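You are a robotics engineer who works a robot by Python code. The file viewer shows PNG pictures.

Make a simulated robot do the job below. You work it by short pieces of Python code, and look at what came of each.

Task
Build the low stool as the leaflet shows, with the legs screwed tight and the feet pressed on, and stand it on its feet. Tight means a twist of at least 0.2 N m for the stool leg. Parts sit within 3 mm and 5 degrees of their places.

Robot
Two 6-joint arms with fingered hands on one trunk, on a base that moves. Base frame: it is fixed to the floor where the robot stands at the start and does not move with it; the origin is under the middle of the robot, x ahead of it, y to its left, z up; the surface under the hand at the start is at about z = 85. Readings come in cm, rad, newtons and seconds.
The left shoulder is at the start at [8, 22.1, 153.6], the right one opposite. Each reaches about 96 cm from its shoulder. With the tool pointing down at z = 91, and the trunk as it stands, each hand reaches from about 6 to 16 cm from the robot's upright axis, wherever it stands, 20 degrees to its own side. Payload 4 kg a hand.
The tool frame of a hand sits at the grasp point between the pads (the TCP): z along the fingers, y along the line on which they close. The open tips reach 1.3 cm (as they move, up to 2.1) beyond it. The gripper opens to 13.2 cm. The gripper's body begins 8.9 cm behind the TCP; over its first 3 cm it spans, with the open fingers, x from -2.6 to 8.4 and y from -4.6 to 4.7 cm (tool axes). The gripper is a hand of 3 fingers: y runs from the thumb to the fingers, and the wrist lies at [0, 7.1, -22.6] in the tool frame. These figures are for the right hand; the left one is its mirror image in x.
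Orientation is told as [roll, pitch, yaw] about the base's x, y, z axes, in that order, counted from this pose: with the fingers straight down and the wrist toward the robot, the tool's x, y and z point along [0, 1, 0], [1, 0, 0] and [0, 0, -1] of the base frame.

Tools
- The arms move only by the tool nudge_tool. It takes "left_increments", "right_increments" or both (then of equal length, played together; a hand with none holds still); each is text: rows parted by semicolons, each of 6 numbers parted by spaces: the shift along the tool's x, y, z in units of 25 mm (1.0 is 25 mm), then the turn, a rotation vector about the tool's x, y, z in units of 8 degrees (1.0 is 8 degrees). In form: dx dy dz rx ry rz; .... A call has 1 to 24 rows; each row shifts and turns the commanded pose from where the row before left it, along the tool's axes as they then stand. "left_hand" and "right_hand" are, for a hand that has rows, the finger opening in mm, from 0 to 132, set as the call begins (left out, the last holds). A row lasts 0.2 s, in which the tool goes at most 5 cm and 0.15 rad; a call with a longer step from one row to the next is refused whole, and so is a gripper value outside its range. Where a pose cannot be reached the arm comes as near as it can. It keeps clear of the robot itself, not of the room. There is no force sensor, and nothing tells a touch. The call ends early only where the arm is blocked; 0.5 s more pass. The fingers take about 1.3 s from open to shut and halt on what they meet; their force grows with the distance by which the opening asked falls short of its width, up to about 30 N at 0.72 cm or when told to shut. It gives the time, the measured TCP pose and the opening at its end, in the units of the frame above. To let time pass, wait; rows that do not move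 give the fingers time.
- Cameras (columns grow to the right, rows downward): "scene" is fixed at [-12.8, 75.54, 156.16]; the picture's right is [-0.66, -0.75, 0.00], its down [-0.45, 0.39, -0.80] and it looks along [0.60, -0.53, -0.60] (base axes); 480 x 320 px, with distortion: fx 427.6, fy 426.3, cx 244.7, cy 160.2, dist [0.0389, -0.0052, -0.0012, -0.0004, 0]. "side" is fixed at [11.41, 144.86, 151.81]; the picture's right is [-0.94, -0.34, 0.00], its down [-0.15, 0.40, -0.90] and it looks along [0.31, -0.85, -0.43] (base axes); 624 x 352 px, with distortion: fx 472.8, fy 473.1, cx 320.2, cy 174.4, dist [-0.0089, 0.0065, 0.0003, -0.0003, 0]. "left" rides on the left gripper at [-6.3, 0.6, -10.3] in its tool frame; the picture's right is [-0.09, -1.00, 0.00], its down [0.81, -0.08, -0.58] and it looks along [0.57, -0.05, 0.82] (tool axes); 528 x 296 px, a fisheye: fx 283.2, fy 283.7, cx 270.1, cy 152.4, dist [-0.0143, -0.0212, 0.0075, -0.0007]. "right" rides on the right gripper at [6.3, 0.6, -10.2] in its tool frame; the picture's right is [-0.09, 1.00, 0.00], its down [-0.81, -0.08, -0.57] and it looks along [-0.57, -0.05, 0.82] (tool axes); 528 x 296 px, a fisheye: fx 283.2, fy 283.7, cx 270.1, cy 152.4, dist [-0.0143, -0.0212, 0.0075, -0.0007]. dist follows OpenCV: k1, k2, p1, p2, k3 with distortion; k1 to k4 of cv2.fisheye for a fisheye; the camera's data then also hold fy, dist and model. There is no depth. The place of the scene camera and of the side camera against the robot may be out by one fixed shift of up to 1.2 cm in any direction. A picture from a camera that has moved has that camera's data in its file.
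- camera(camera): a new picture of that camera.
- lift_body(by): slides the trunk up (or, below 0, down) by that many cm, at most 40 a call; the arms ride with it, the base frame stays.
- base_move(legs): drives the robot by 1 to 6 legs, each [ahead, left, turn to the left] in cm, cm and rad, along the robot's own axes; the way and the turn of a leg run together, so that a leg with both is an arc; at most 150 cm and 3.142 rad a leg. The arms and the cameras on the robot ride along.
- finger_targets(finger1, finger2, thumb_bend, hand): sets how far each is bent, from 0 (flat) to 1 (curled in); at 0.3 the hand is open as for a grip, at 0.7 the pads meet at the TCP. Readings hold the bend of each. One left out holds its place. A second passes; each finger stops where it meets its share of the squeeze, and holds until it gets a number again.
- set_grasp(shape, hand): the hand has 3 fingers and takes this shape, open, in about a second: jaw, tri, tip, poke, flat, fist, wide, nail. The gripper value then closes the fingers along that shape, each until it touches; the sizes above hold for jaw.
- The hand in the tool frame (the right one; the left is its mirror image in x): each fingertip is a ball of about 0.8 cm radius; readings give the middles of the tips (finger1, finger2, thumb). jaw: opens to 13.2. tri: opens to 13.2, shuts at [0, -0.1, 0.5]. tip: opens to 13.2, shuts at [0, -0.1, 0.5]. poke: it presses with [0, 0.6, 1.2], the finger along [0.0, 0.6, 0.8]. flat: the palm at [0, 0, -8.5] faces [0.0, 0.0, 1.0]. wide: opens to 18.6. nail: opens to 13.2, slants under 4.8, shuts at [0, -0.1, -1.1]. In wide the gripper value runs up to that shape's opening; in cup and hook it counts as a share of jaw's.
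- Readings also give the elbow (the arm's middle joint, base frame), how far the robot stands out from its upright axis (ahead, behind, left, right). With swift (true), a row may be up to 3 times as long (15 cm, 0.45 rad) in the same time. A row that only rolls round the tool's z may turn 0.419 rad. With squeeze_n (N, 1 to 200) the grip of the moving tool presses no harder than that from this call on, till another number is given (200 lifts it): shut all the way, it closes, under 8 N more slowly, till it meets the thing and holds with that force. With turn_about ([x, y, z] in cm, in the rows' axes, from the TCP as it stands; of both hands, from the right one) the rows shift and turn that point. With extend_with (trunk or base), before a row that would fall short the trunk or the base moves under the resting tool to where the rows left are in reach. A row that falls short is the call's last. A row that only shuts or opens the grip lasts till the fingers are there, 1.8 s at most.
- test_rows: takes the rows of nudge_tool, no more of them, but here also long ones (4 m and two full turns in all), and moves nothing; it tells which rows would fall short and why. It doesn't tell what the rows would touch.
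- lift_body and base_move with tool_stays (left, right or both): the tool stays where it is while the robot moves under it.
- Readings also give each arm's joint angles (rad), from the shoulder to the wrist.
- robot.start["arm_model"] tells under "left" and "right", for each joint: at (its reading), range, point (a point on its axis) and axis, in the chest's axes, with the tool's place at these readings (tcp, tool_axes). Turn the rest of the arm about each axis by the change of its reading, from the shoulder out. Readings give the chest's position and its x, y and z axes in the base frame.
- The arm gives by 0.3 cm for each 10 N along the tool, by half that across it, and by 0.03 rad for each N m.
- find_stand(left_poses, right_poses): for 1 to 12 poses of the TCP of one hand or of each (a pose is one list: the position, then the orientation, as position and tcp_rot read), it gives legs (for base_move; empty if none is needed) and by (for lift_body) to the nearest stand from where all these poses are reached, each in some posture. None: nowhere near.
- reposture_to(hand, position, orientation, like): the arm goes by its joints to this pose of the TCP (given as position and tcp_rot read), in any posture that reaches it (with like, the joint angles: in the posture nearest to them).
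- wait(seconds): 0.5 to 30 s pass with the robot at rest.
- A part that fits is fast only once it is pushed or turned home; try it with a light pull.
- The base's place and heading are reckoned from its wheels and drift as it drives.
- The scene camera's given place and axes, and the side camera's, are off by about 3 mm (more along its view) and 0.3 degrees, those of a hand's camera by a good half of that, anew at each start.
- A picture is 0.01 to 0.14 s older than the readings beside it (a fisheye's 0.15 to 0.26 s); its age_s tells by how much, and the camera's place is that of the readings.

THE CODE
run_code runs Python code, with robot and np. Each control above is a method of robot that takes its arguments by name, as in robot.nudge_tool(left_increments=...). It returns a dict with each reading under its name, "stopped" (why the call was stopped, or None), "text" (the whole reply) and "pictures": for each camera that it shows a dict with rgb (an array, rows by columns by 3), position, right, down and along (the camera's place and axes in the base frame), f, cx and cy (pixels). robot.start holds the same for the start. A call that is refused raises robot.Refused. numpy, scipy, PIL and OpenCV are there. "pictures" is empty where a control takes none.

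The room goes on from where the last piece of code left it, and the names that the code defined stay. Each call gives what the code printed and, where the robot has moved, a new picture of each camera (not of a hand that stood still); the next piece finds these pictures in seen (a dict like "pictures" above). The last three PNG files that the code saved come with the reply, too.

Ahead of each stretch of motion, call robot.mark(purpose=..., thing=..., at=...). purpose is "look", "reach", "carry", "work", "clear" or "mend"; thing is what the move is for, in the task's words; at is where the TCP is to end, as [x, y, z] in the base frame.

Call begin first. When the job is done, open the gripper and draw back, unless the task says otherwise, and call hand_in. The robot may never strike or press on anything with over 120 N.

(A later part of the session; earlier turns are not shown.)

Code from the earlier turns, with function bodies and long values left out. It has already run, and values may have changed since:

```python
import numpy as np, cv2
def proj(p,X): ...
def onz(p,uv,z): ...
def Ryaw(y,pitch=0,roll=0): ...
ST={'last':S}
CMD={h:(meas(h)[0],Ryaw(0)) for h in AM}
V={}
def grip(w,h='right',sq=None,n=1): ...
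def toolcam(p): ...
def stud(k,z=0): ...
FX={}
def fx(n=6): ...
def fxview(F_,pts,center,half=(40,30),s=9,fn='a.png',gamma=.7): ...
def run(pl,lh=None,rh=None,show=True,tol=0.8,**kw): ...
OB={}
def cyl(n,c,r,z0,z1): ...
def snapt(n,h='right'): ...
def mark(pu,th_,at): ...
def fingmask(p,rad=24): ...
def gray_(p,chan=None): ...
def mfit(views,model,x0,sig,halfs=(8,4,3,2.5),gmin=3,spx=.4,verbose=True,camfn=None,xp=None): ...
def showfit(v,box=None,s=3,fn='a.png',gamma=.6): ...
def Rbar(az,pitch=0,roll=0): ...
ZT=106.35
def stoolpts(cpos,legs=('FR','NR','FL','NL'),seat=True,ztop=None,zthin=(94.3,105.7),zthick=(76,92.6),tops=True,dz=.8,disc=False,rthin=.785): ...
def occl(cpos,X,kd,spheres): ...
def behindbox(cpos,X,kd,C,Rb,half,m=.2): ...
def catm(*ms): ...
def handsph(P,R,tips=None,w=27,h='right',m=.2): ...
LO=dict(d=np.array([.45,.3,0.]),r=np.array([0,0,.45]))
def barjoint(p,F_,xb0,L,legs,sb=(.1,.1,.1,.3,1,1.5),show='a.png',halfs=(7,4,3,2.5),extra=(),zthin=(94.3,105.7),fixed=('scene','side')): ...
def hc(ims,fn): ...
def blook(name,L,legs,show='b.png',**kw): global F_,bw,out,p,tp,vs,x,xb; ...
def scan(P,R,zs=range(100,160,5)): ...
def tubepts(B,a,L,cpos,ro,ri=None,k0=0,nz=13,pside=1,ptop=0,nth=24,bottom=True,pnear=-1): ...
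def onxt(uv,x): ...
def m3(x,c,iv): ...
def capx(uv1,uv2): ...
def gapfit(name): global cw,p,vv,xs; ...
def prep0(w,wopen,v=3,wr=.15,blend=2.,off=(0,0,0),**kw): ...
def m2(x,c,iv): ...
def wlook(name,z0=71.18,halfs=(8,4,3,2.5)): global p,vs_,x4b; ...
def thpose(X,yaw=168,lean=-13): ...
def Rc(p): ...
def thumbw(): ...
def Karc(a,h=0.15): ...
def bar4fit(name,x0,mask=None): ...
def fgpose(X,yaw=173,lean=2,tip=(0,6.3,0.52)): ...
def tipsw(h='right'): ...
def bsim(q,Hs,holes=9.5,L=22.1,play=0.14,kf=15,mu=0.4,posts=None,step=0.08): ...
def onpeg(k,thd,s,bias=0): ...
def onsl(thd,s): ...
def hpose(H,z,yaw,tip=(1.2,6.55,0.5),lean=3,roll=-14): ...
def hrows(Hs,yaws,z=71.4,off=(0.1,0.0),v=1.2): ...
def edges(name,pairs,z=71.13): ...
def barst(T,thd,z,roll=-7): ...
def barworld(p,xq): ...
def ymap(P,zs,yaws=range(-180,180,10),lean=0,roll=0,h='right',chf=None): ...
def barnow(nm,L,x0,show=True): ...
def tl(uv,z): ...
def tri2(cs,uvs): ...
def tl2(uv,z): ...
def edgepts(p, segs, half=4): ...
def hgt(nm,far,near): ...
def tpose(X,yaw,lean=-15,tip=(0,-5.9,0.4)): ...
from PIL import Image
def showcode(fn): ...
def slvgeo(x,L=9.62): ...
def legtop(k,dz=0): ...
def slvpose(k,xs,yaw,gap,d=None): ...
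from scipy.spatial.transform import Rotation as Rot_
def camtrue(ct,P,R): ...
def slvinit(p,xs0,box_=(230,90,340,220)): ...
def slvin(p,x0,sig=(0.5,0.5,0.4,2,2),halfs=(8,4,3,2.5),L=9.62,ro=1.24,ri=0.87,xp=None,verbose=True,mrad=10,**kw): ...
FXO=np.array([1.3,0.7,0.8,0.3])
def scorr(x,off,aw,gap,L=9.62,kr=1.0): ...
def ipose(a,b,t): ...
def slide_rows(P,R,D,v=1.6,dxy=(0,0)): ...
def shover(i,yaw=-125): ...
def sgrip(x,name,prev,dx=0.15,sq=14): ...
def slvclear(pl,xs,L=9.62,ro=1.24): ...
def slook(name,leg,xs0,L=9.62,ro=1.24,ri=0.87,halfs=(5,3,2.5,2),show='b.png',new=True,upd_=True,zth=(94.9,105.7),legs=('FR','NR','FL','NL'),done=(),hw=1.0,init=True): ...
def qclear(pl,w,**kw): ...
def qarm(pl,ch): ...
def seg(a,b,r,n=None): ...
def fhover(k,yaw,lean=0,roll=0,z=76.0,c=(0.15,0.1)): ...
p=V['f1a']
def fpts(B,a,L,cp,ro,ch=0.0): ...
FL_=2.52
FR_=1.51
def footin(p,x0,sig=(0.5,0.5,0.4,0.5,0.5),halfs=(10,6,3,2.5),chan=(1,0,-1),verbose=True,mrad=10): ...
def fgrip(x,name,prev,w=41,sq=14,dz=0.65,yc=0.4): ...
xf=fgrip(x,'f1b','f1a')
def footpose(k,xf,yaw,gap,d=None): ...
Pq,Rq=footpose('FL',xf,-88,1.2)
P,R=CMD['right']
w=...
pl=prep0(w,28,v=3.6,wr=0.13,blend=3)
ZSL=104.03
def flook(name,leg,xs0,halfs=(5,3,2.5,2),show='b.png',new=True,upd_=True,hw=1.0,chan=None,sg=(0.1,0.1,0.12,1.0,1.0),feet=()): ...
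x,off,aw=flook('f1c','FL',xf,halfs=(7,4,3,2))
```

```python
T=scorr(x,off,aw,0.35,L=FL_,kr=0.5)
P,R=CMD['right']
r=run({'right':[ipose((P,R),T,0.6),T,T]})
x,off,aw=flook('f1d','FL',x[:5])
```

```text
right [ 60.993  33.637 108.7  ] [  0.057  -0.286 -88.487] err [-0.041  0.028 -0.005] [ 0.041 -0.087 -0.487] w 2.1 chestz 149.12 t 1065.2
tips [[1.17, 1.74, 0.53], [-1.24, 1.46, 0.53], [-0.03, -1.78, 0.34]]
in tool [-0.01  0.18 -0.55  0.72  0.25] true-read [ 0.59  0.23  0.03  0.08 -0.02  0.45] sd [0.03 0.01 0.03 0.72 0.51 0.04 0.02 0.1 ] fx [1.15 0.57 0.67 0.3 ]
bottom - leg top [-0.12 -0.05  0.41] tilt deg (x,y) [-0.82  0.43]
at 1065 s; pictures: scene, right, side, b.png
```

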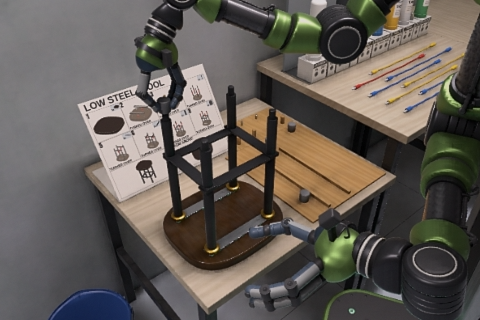

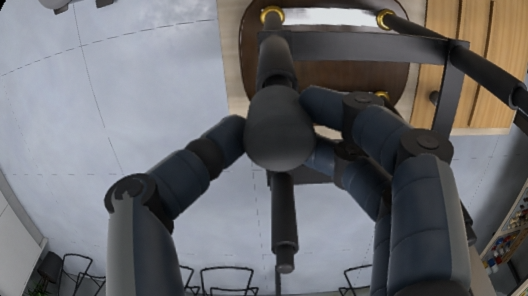

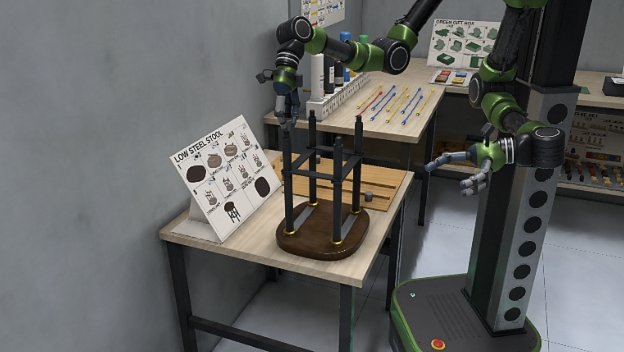

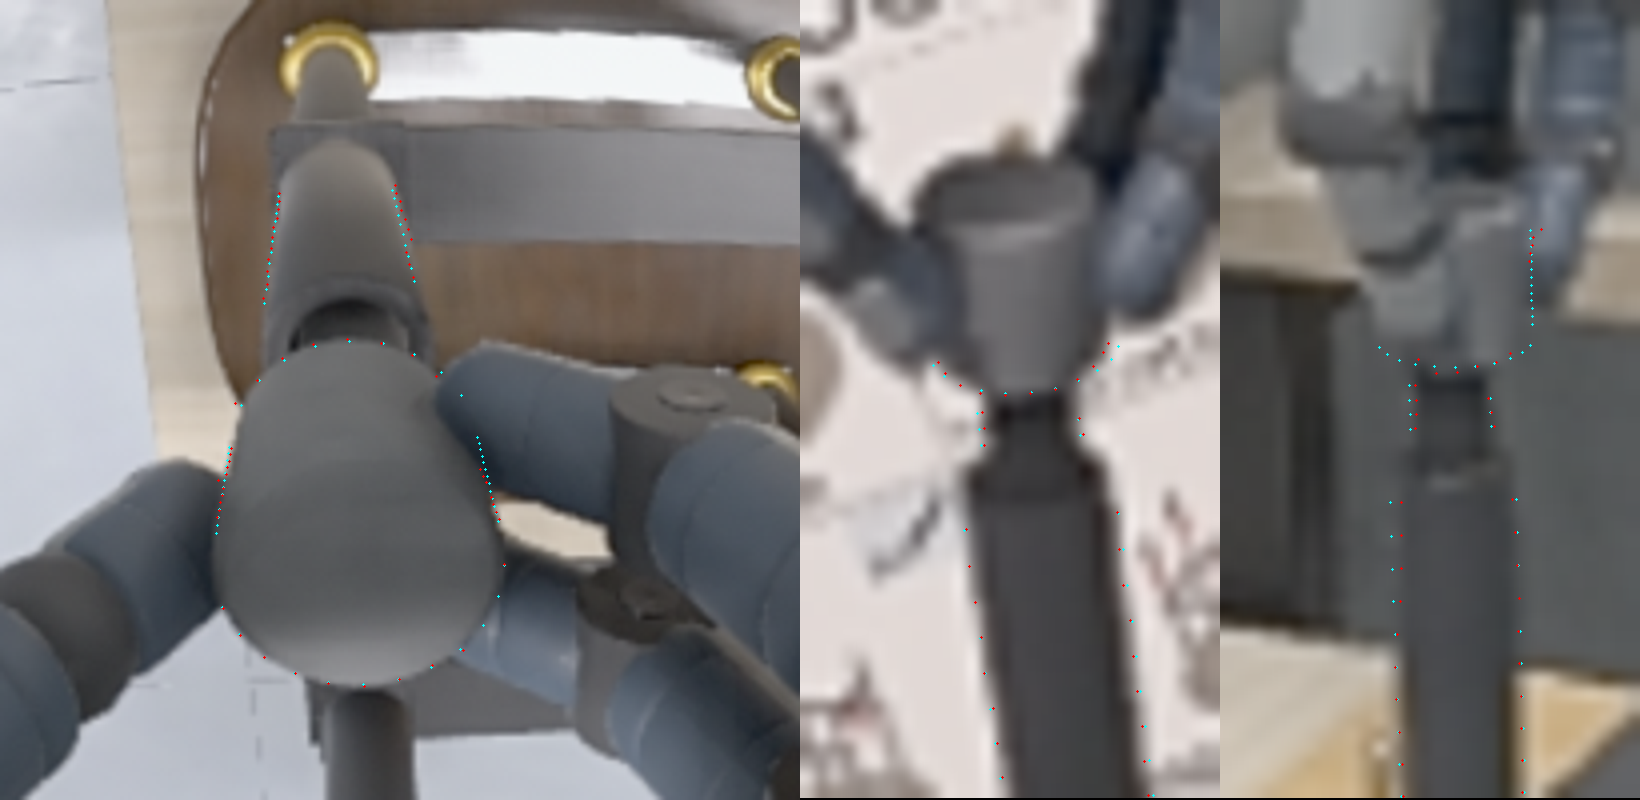

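```python
T=scorr(x,off*np.array([0.85,0.85,1]),aw,0.3,L=FL_,kr=0)
pl=[(T[0]+np.array([0,0,dz]),T[1]) for dz in (0,-0.2,-0.45,-0.75,-1.1,-1.4,-1.4)]
r=run({'right':pl})
x,off,aw=flook('f1e','FL',x[:5],feet=('FL',),sg=(0.1,0.1,0.3,2,2))
```

```text
right [ 61.283  33.598 107.13 ] [  0.     -0.401 -88.372] err [ 0.151 -0.056 -0.067] [-0.076 -0.033 -0.373] w 2.06 chestz 149.12 t 1066.7
tips [[1.17, 1.74, 0.53], [-1.24, 1.46, 0.53], [-0.03, -1.78, 0.34]]
in tool [ 0.06  0.18 -0.64  0.86  2.02] true-read [ 0.58  0.23 -0.14 -0.02  0.1  -0.1 ] sd [0.03 0.01 0.03 0.77 0.43 0.03 0.02 0.1 ] fx [1.09 0.68 0.41 0.4 ]
bottom - leg top [ 0.23 -0.17 -1.23] tilt deg (x,y) [-0.82  2.42]
at 1067 s; pictures: scene, right, side, b.png
```

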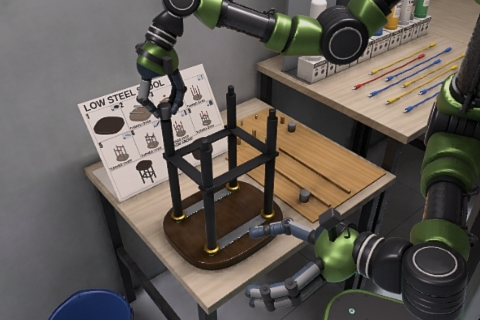

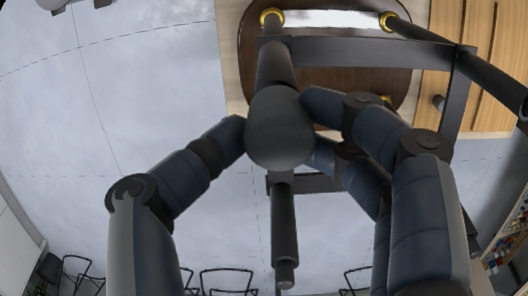

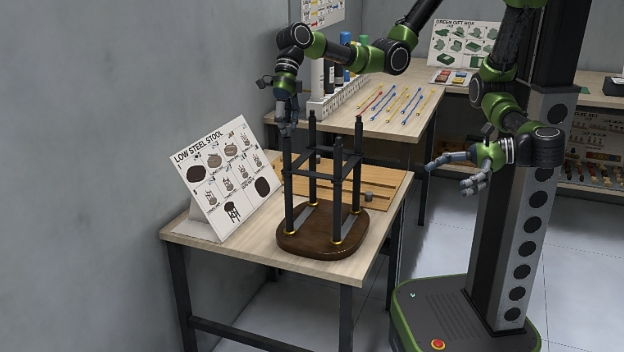

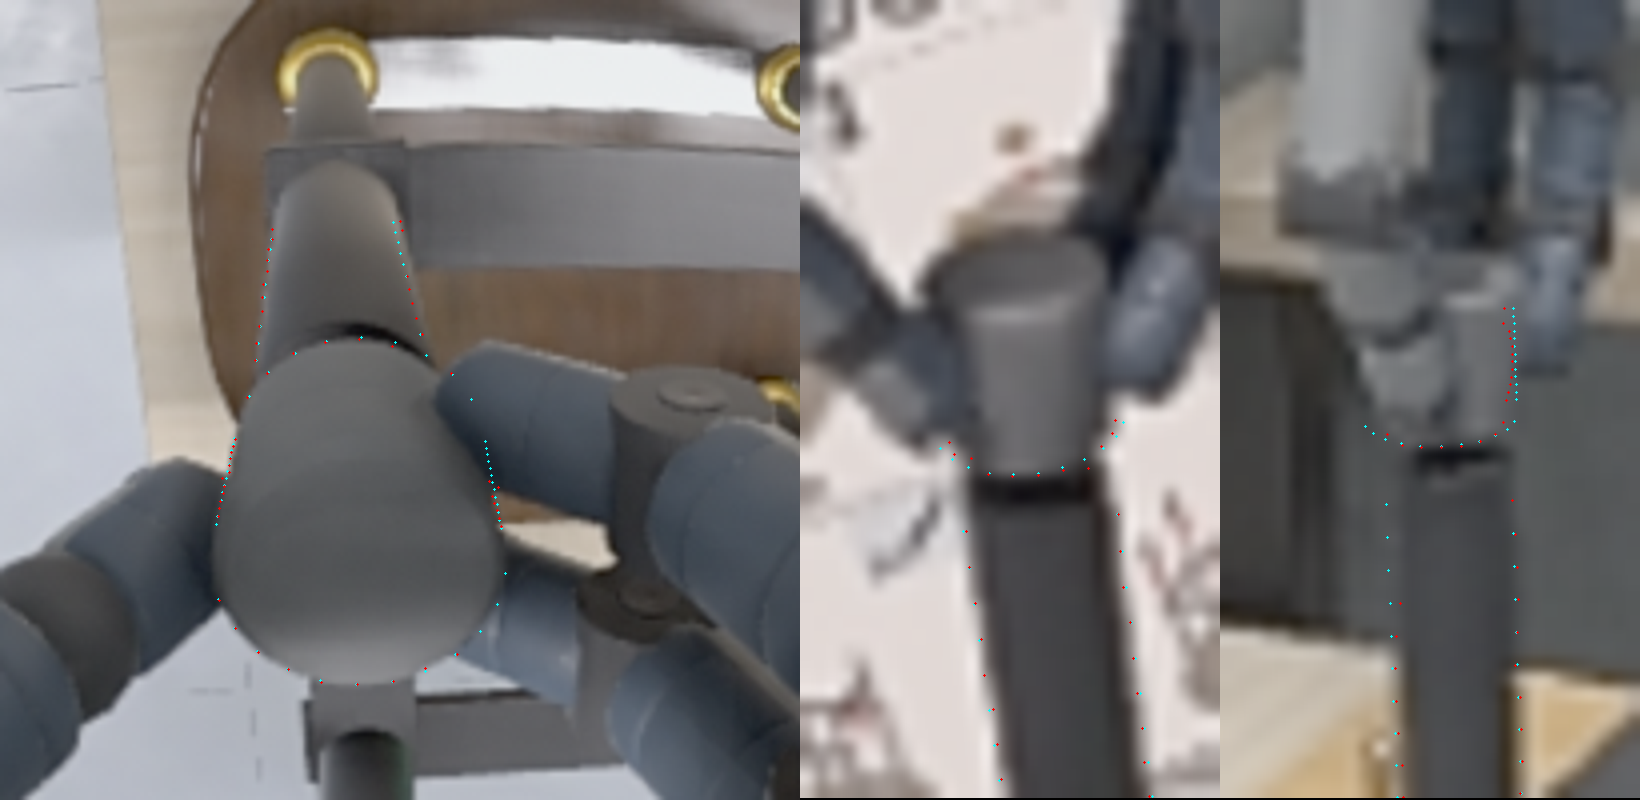

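```python
mark('work','foot',[61.2,33.6,105.8])
P,R=CMD['right']
pl=[(P+np.array([-0.05,0.03,dz]),R) for dz in (-0.1,-0.35,-0.65,-0.95,-1.2,-1.4,-1.4)]
r=run({'right':pl},rh=0,squeeze_n=30)
x,off,aw=flook('f1f','FL',x[:5],feet=('FL',),sg=(0.15,0.15,0.6,2,2),halfs=(8,4,3,2))
```

```text
right [ 61.043  33.437 106.1  ] [  0.115  -0.344 -88.544] err [-0.039 -0.247  0.303] [-0.015 -0.146 -0.544] w 2.17 chestz 149.09 t 1068.2
tips [[1.2, 1.83, 0.41], [-1.2, 1.44, 0.39], [-0.05, -1.75, 0.31]]
in tool [ 0.06  0.21 -0.78  0.62  2.52] true-read [0.47 0.44 0.09 0.03 0.05 0.3 ] sd [0.03 0.01 0.03 0.85 0.46 0.04 0.02 0.1 ] fx [1.05 0.49 0.55 0.21]
bottom - leg top [-0.12 -0.17 -1.9 ] tilt deg (x,y) [-0.77  2.81]
at 1068 s; pictures: scene, right, side, b.png
```

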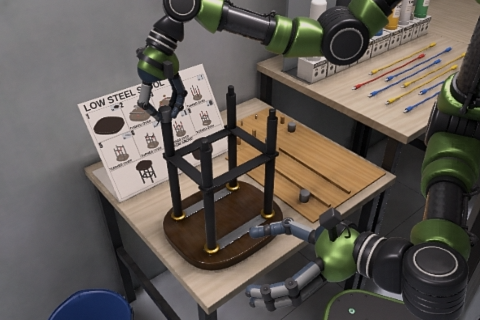

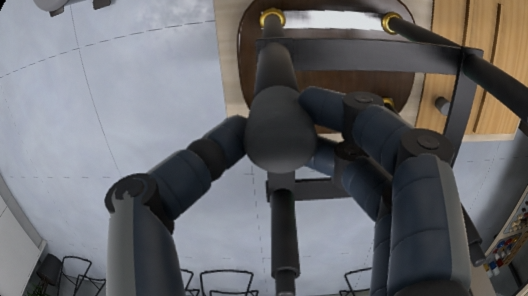

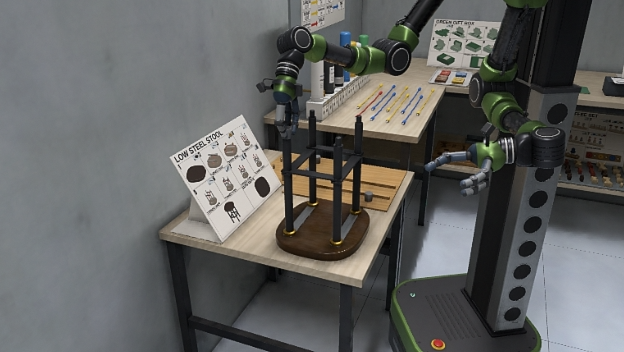

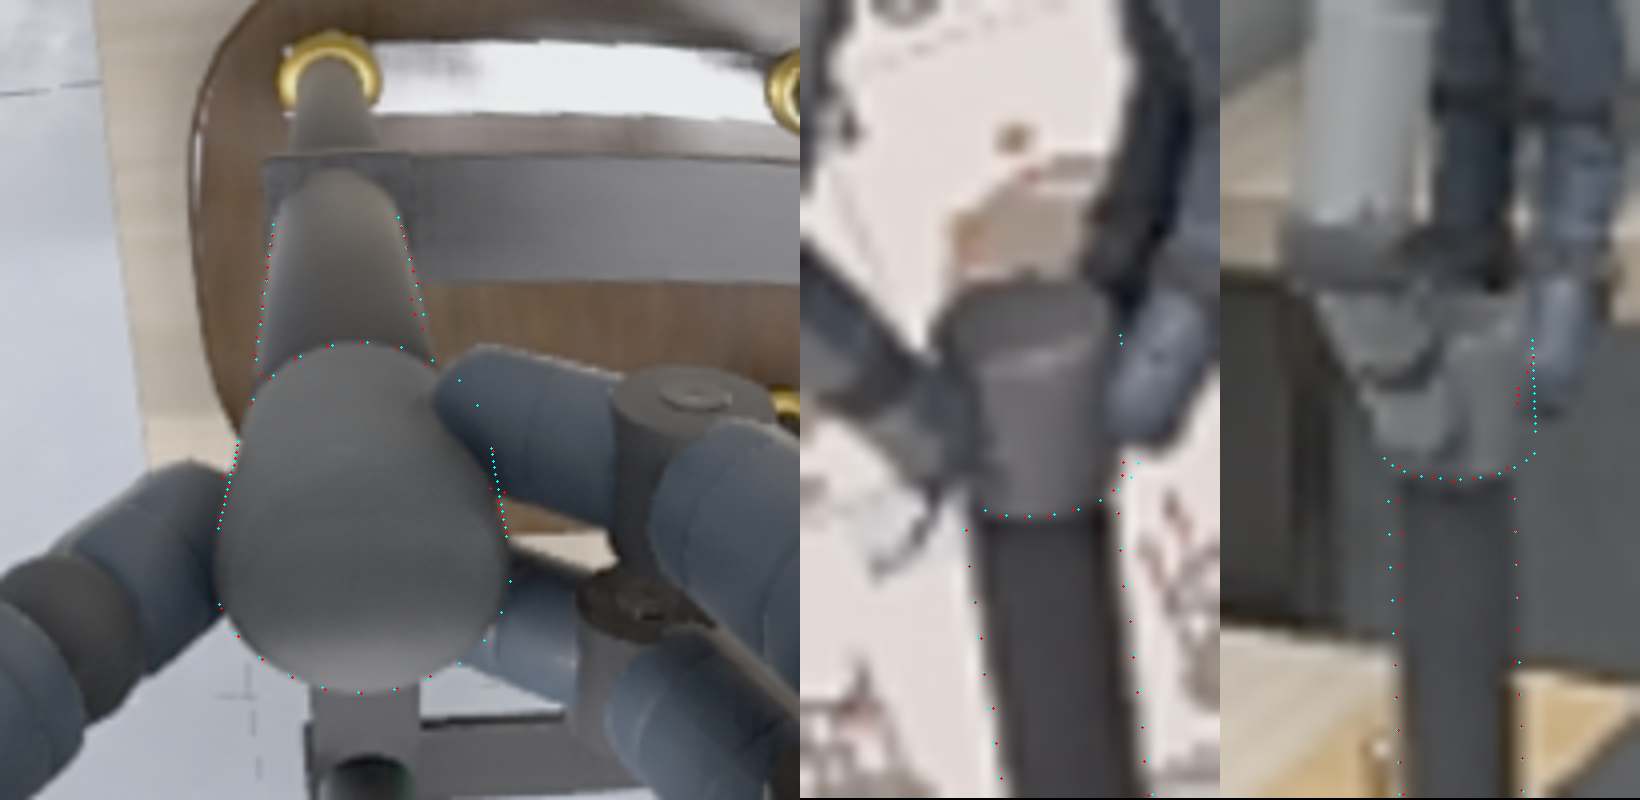

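```python
P,R=CMD['right']
pl=[(P+np.array([0,0,dz]),R) for dz in (-0.25,-0.5,-0.75,-0.9,-0.9)]
r=run({'right':pl},tol=2.0)
x,off,aw=flook('f1g','FL',x[:5],feet=('FL',),sg=(0.15,0.15,0.6,2,2),halfs=(8,4,3,2))
```

```text
right [ 61.143  33.648 105.93 ] [  0.401   0.057 -88.658] err [ 0.061 -0.036  1.033] [ 0.394 -0.42  -0.658] w 2.32 chestz 149.12 t 1069.4
tips [[1.2, 1.83, 0.41], [-1.2, 1.44, 0.39], [-0.02, -1.73, 0.19]]
in tool [ 0.05  0.19 -0.88  0.62  2.85] true-read [0.6  0.16 0.06 0.01 0.03 0.3 ] sd [0.03 0.01 0.03 0.87 0.42 0.04 0.02 0.1 ] fx [1.07 0.65 0.55 0.24]
bottom - leg top [ 0.11 -0.23 -2.  ] tilt deg (x,y) [-1.07  2.75]
at 1069 s; pictures: scene, side, b.png
```

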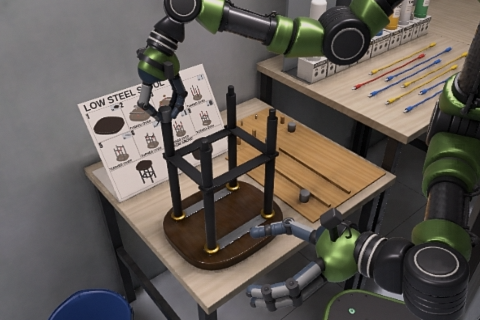

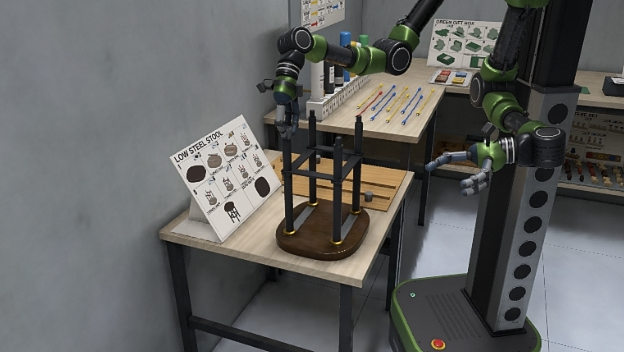

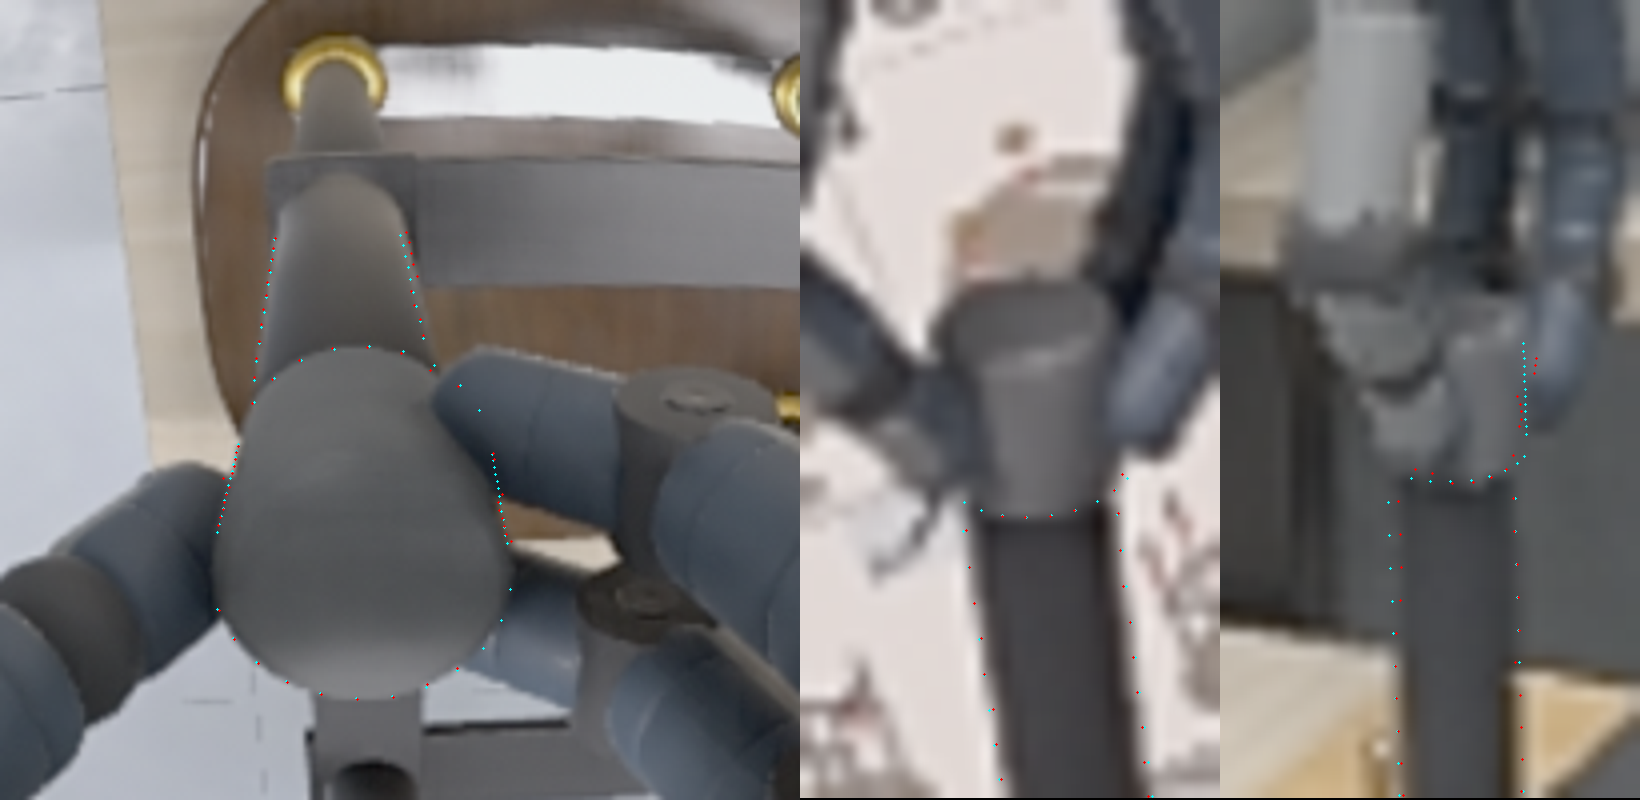

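```python
P,R=CMD['right']; print(P)
F0=fx()
pl=[(np.array([P[0],P[1],z]),R) for z in (105.5,106.1,106.4,106.6,106.6)]
r=run({'right':pl},tol=2.0,squeeze_n=15)
x,off,aw=flook('f1h','FL',x[:5],feet=('FL',),sg=(0.15,0.15,0.6,2,2),halfs=(8,4,3,2))
```

```text
[ 61.082  33.684 104.897]
right [ 61.183  33.528 106.31 ] [  0.115  -0.458 -88.544] err [ 0.101 -0.156 -0.29 ] [-0.129 -0.149 -0.544] w 2.04 chestz 148.99 t 1070.7
tips [[1.2, 1.88, 0.5], [-1.26, 1.57, 0.51], [-0.03, -1.88, 0.3]]
in tool [ 0.04  0.13 -0.62  1.83  2.37] true-read [ 0.56  0.21 -0.01 -0.01  0.04  0.28] sd [0.03 0.01 0.03 0.83 0.44 0.03 0.02 0.1 ] fx [1.11 0.77 0.58 0.19]
bottom - leg top [ 0.14 -0.23 -1.94] tilt deg (x,y) [-1.98  2.78]
at 1071 s; pictures: scene, right, side, b.png
```

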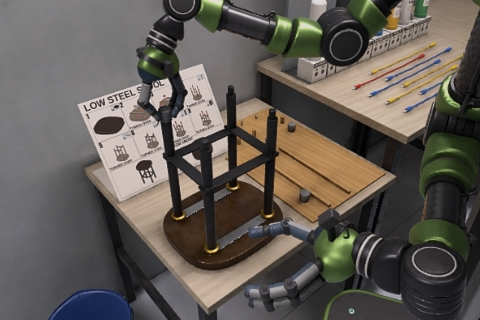

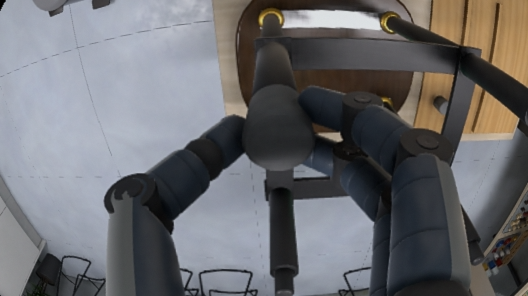

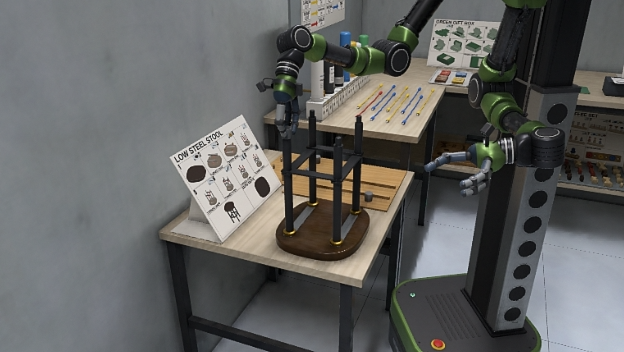

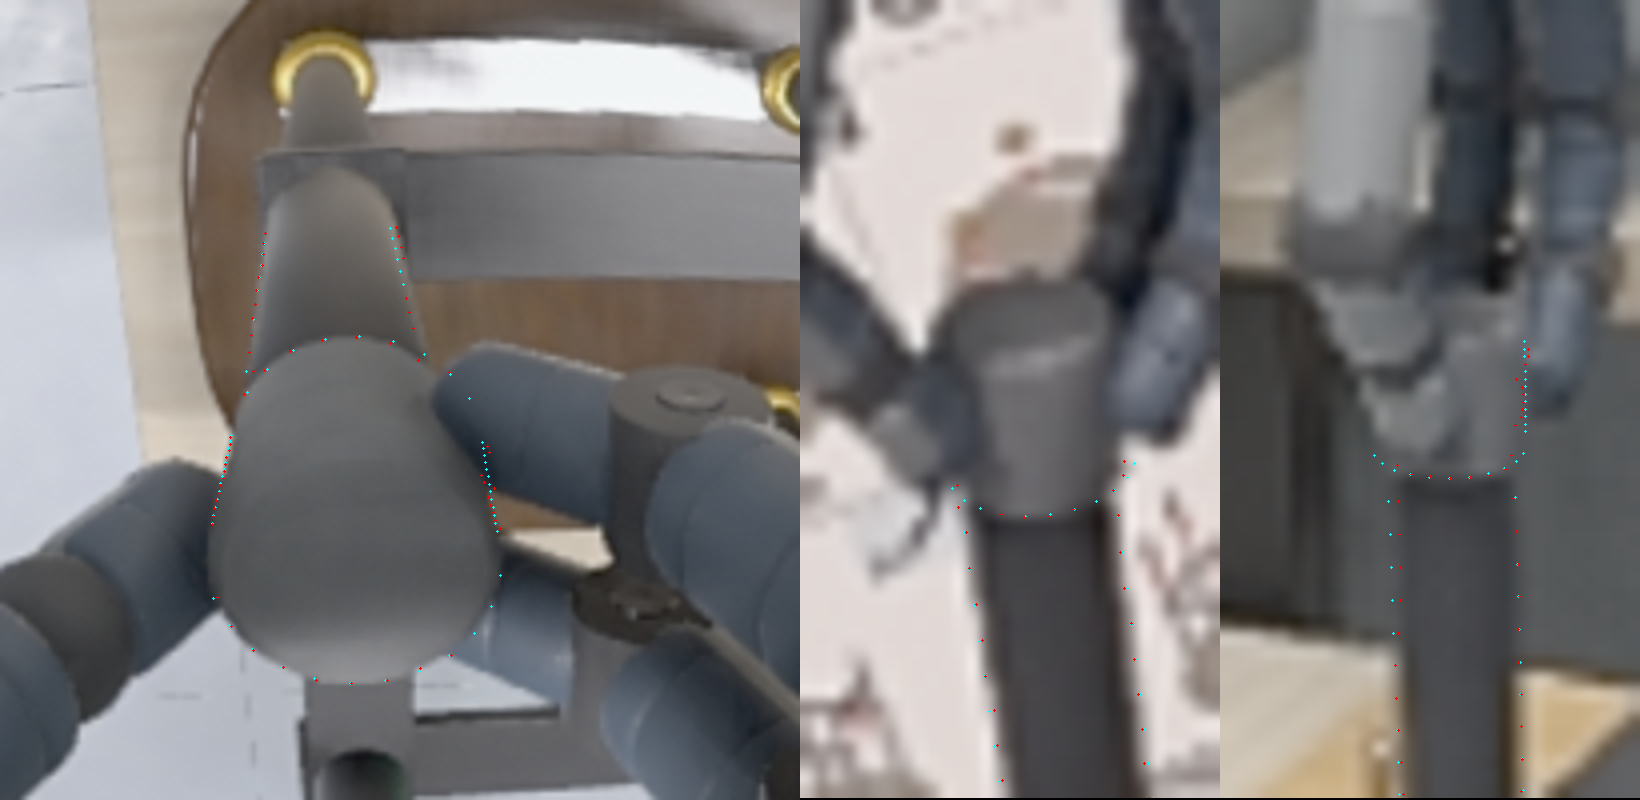

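```python
P,R=CMD['right']
pl=[(np.array([P[0],P[1],z]),R) for z in (106.8,106.95,106.95)]
r=run({'right':pl},tol=2.0)
x,off,aw=flook('f1i','FL',x[:5],feet=('FL',),sg=(0.15,0.15,0.6,2,2),halfs=(8,4,3,2))
```

```text
right [ 61.173  33.528 106.36 ] [  0.     -0.573 -88.544] err [ 0.091 -0.156 -0.59 ] [-0.247 -0.038 -0.544] w 2.03 chestz 149.03 t 1071.5
tips [[1.2, 1.88, 0.5], [-1.26, 1.57, 0.51], [0.01, -1.91, 0.39]]
in tool [ 0.04  0.13 -0.56  1.32  1.77] true-read [ 0.59  0.2  -0.01 -0.    0.04  0.23] sd [0.03 0.01 0.03 0.79 0.39 0.03 0.02 0.1 ] fx [1.12 0.76 0.58 0.16]
bottom - leg top [ 0.13 -0.21 -1.96] tilt deg (x,y) [-1.35  2.31]
at 1072 s; pictures: scene, side, b.png
```

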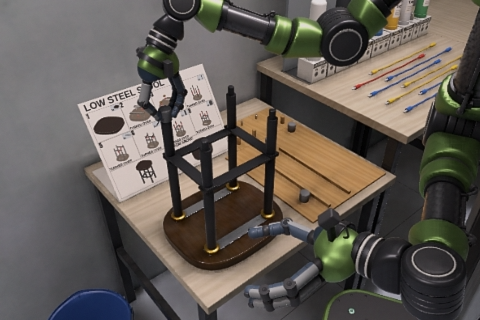

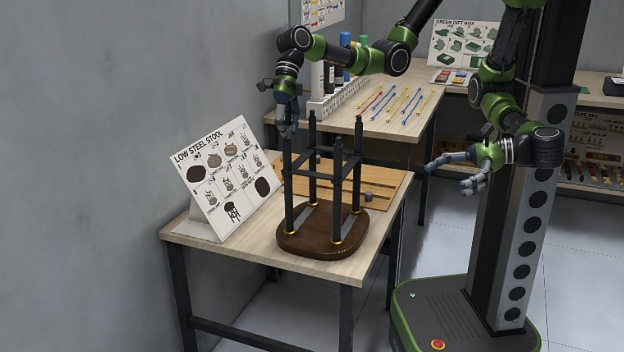

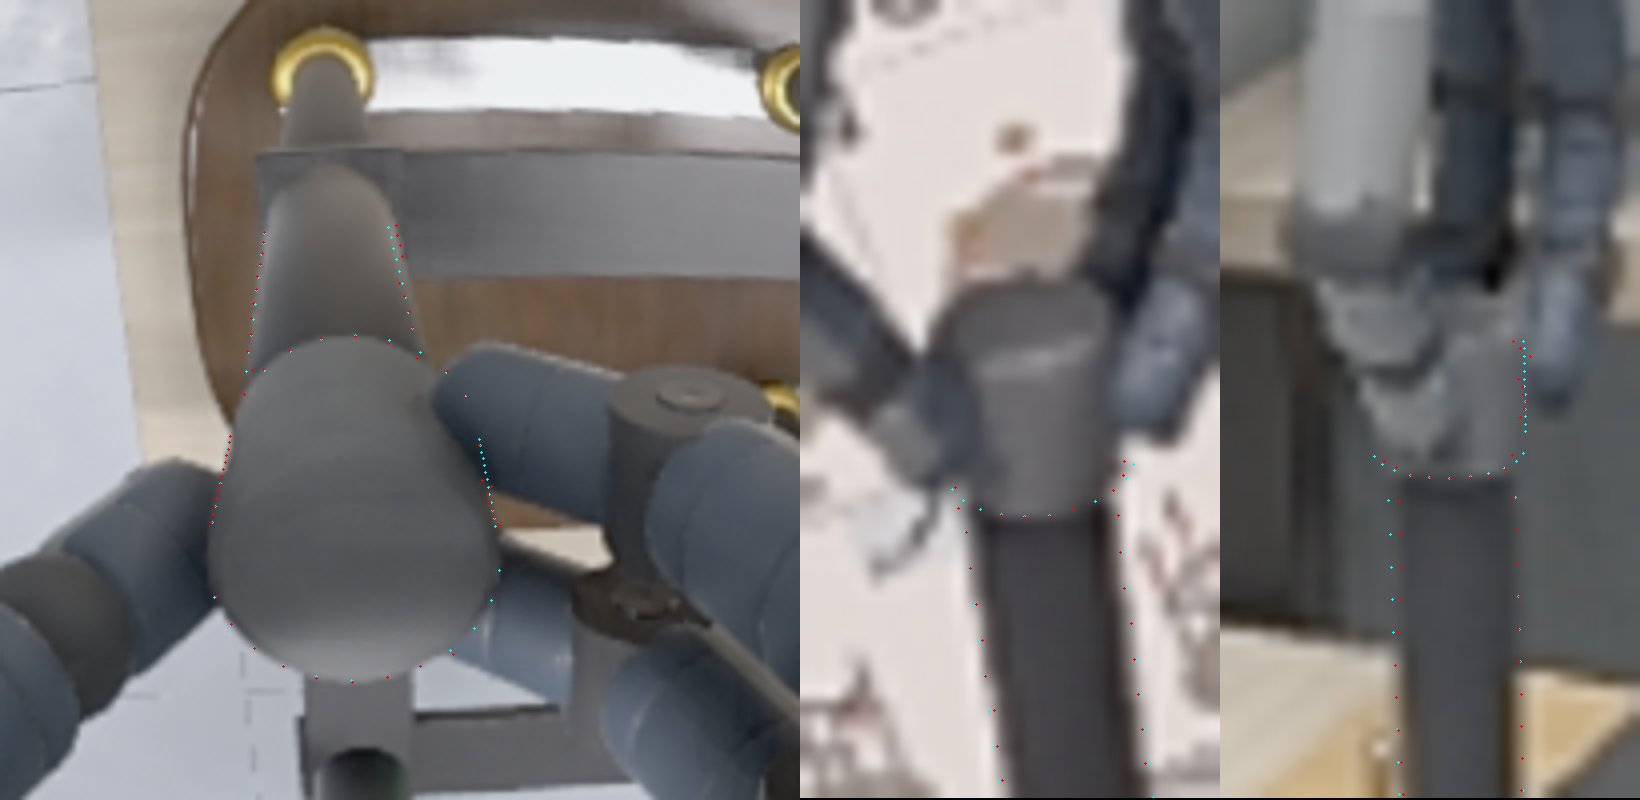

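```python
mark('clear','foot',[59,30,110.5])
P,R=CMD['right']
r=run({'right':[(P+np.array([0,0,-0.4]),R),(P+np.array([0,0,-0.4]),R)]},rh=44,show=False)
cyl('FFL',stud('FL',0)[:2],1.52,104.2,107.5)
F_=fx(); fxview(F_,np.array([legtop('FL')]),legtop('FL',-2),half=(20,28),s=14,fn='c.png')
mark('reach','foot',[45.5,0.7,73.0])
P,R=CMD['right']
w=[(P+np.array([0,0,3.6]),R),(np.array([56,22,111]),Ryaw(-88)),(np.array([49,6,109]),Ryaw(-88)),(np.array([46,1.2,95]),Ryaw(-88)),fhover(2,-88,z=82,c=(0.1,0.3)),fhover(2,-88,c=(0.1,0.3))]
pl=prep0(w,44,v=4.0,wr=0.13,blend=2.5)
```

```text
rows 19
clear: [('FFL', (0.69, 3, (0.0, -3.1, 0.4))), ('foot2', (1.4, 56, (1.2, 3.1, 0.5))), ('TFL', (1.49, 0, (0.0, -3.1, 0.4)))]
right n 19 min margin 0.23 maxstep 0.17 bad [] qend [-0.12  -0.276  0.     1.556  0.701 -0.969  1.855]
 arm: []
at 1072 s; pictures: scene, right, side, c.png
```

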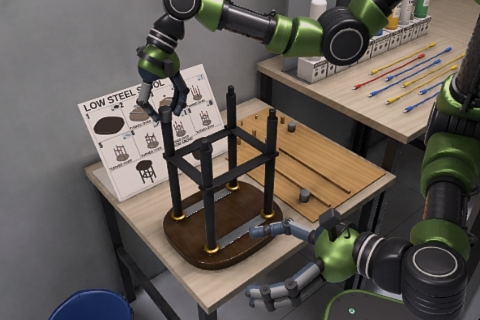

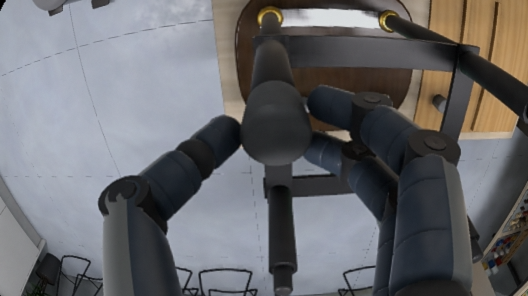

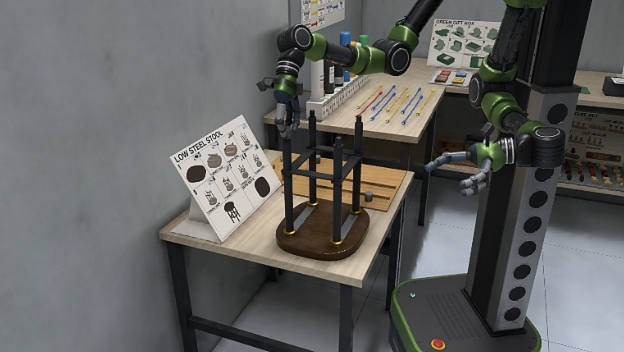

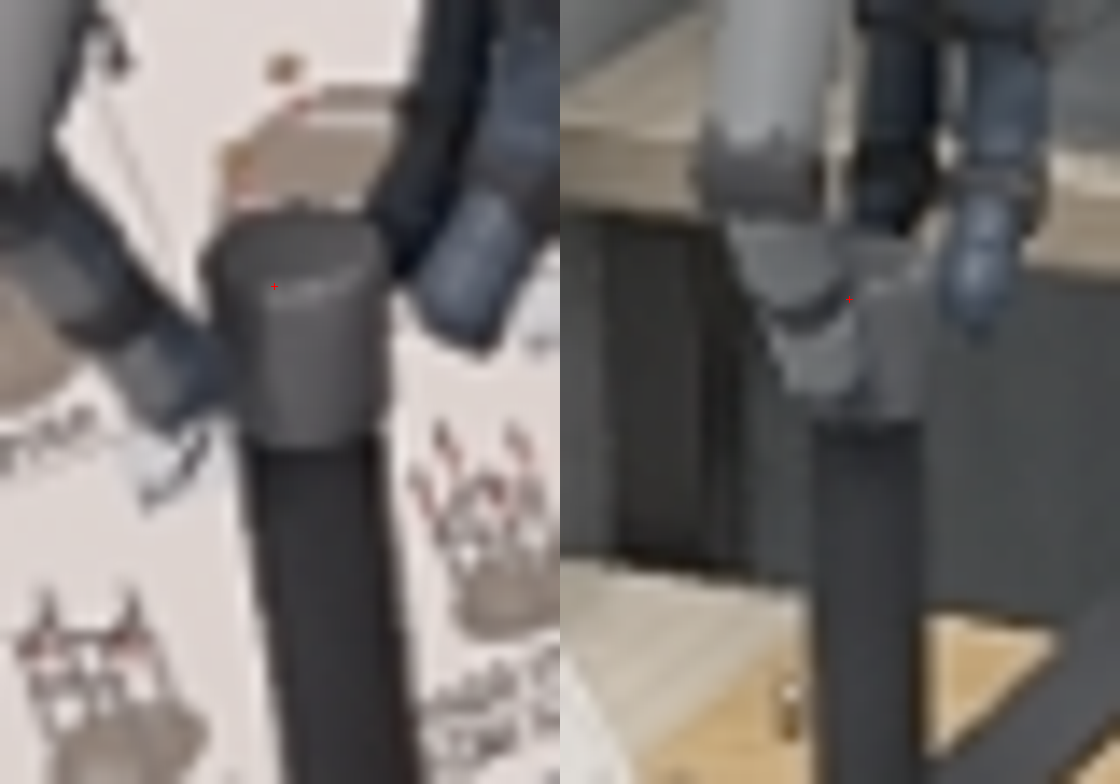

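```python
print(ST['last']['right_width'])
w[0]=(P+np.array([0,0,4.4]),R); w[1]=(np.array([56,22,111.3]),Ryaw(-88))
pl=prep0(w,44,v=4.0,wr=0.13,blend=2.5)
pl=[(P+np.array([0,0,0.4]),R)]+pl
r=run({'right':pl+[pl[-1]]},rh=44)
p=snapt('f2a')
x,v=footin(p,[0,0.3,2.9,0,0],halfs=(14,7,3,2.5))
showfit(v,(200,30,400,190),5,'a.png')
Pm,Rm=p['tcp']; cw=camtrue(toolcam(p),Pm,Rm); print(Pm+Rm@x[:3])
```

```text
3.9
rows 20
clear: [('FFL', (0.73, 0, (0.0, -3.1, 0.4))), ('foot2', (1.4, 59, (1.2, 3.1, 0.5))), ('TFL', (1.49, 0, (0.0, -3.1, 0.4)))]
right n 20 min margin 0.23 maxstep 0.16 bad [] qend [-0.12  -0.276  0.     1.556  0.701 -0.969  1.855]
 arm: []
right [45.338  1.226 76.18 ] [  0.     -0.229 -88.372] err [-0.252  0.166  0.18 ] [-0.229 -0.007 -0.372] w 4.35 chestz 149.06 t 1077.9
x [-0.024  0.706  2.934 -0.304 -0.038] 
 sd [0.022 0.007 0.035 0.417 0.324] 
 [{0: (26, -0.17, 0.28), 1: (17, 0.1, 0.12), 3: (9, 0.01, 0.38)}]
[45.334  0.508 73.249]
at 1078 s; pictures: scene, right, side, a.png
```

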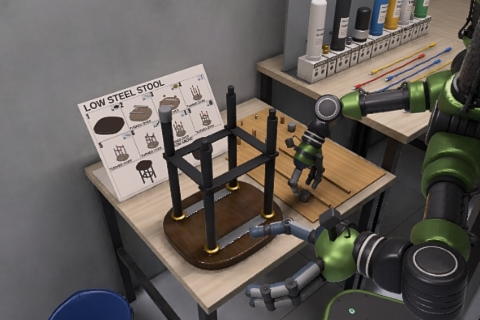

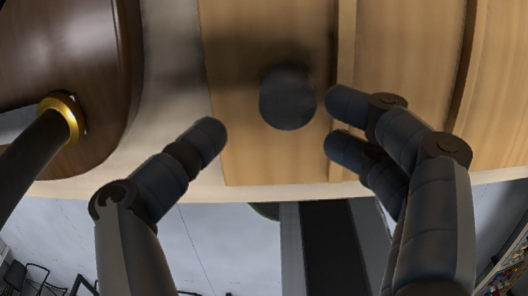

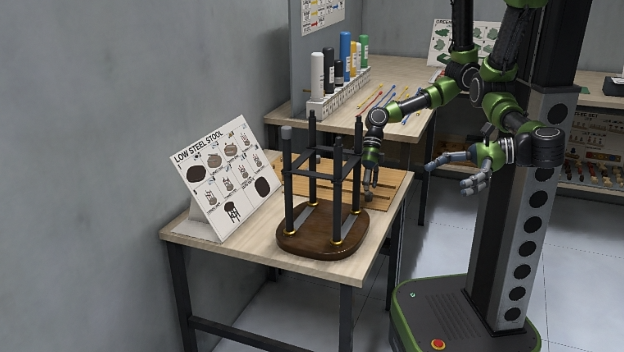

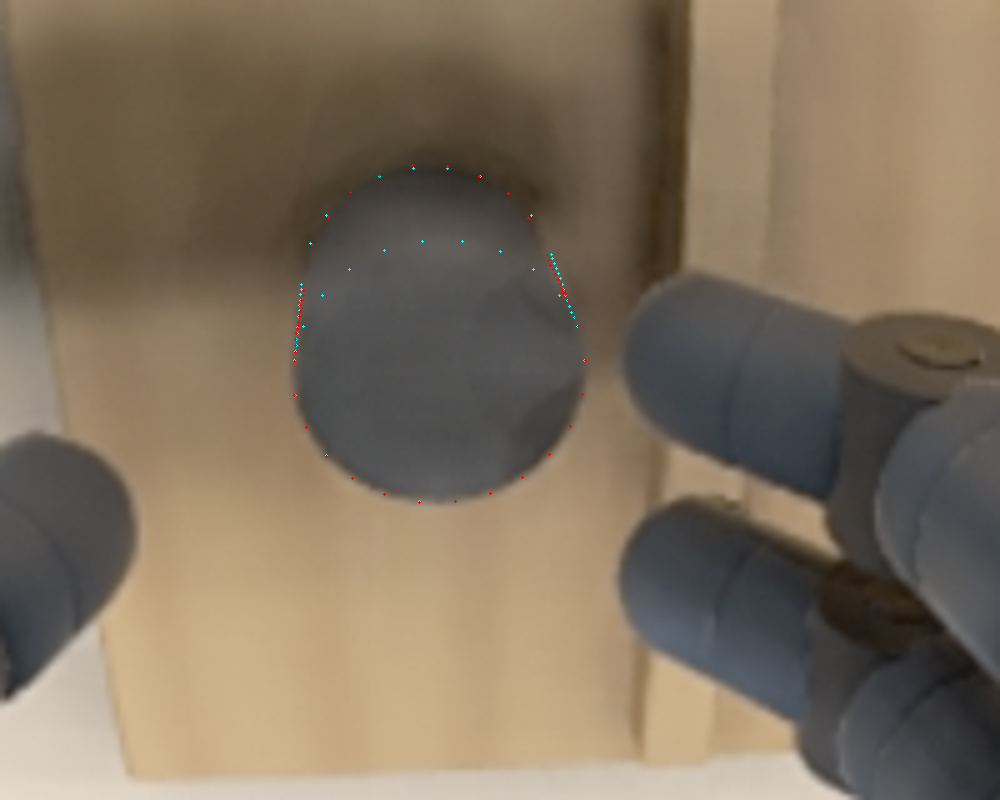

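```python
print([np.round(onz(cw,uv,71.95),2) for uv in [(338.5,35),(337,80),(329,178)]])
xf=fgrip(x,'f2b','f2a',w=40,dz=0.5,yc=0.5)
del OB['foot2']
xf[3:5]=np.clip(xf[3:5],-0.6,0.6)
LO['d']=np.array([0.55,0.3,0.03])
Pq,Rq=footpose('NL',xf,-80,1.1)
P,R=CMD['right']
w=[(P+np.array([0.1,0,7.0]),R),(np.array([49,2,100]),Ryaw(-88)),(np.array([51.5,12,110.3]),Ryaw(-88)),(Pq+np.array([0.8,-3.2,0.9]),Rq),(Pq+np.array([0,0,0.2]),Rq)]
pl=prep0(w,28,v=3.6,wr=0.13,blend=3); slvclear(pl,xf,FL_,FR_)
```

```text
[array([48.69, -2.37, 71.95]), array([46.12, -2.35, 71.95]), array([39.08, -2.23, 71.95])]
foot [45.334  0.508 73.249]
right [45.118  0.966 73.24 ] [  0.     -0.229 -88.372] err [-0.453  0.122  0.223] [-0.229 -0.007 -0.372] w 4.05 chestz 149.06 t 1080.1
x [ 0.167  0.43  -0.178 -0.444 -0.029] 
 sd [0.016 0.005 0.023 0.277 0.244] 
 [{0: (26, -0.13, 0.3), 1: (17, 0.09, 0.14), 3: (7, 0.04, 0.21)}]
x at pads 0.16200890980870705
right [45.189  0.786 73.12 ] [  0.     -0.229 -88.487] err [-0.383 -0.058  0.103] [-0.229 -0.007 -0.487] w 2.11 chestz 149.06 t 1081.5
tips [[1.13, 1.96, 0.44], [-1.16, 1.52, 0.58], [-0.03, -2.17, 0.42]] bend [0.63, 0.65, 0.63]
[[1.13, 1.96, 0.44], [-1.16, 1.52, 0.58], [-0.03, -2.17, 0.42]]
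x [ 0.341  0.142 -0.375 -3.398 -0.485] 
 sd [0.032 0.011 0.039 0.643 0.505] 
 [{0: (16, -0.07, 0.25), 1: (13, 0.24, 0.5), 3: (7, 0.09, 0.1)}]
rows 20
clear: [('rodB', (0.54, 0, (-1.2, 2.2, 0.5))), ('tray', (1.58, 0, (-1.2, 2.2, 0.5))), ('tray1', (1.58, 0, (-1.2, 2.2, 0.5)))]
right n 20 min margin 0.25 maxstep 0.12 bad [] qend [-0.637  0.488  0.     1.628  0.359 -1.518  2.637]
 arm: []
held part clearance 1.24 (18, 'NL', np.float64(-2.4), np.float64(1.2))
at 1082 s; pictures: scene, right, side, a.png
```

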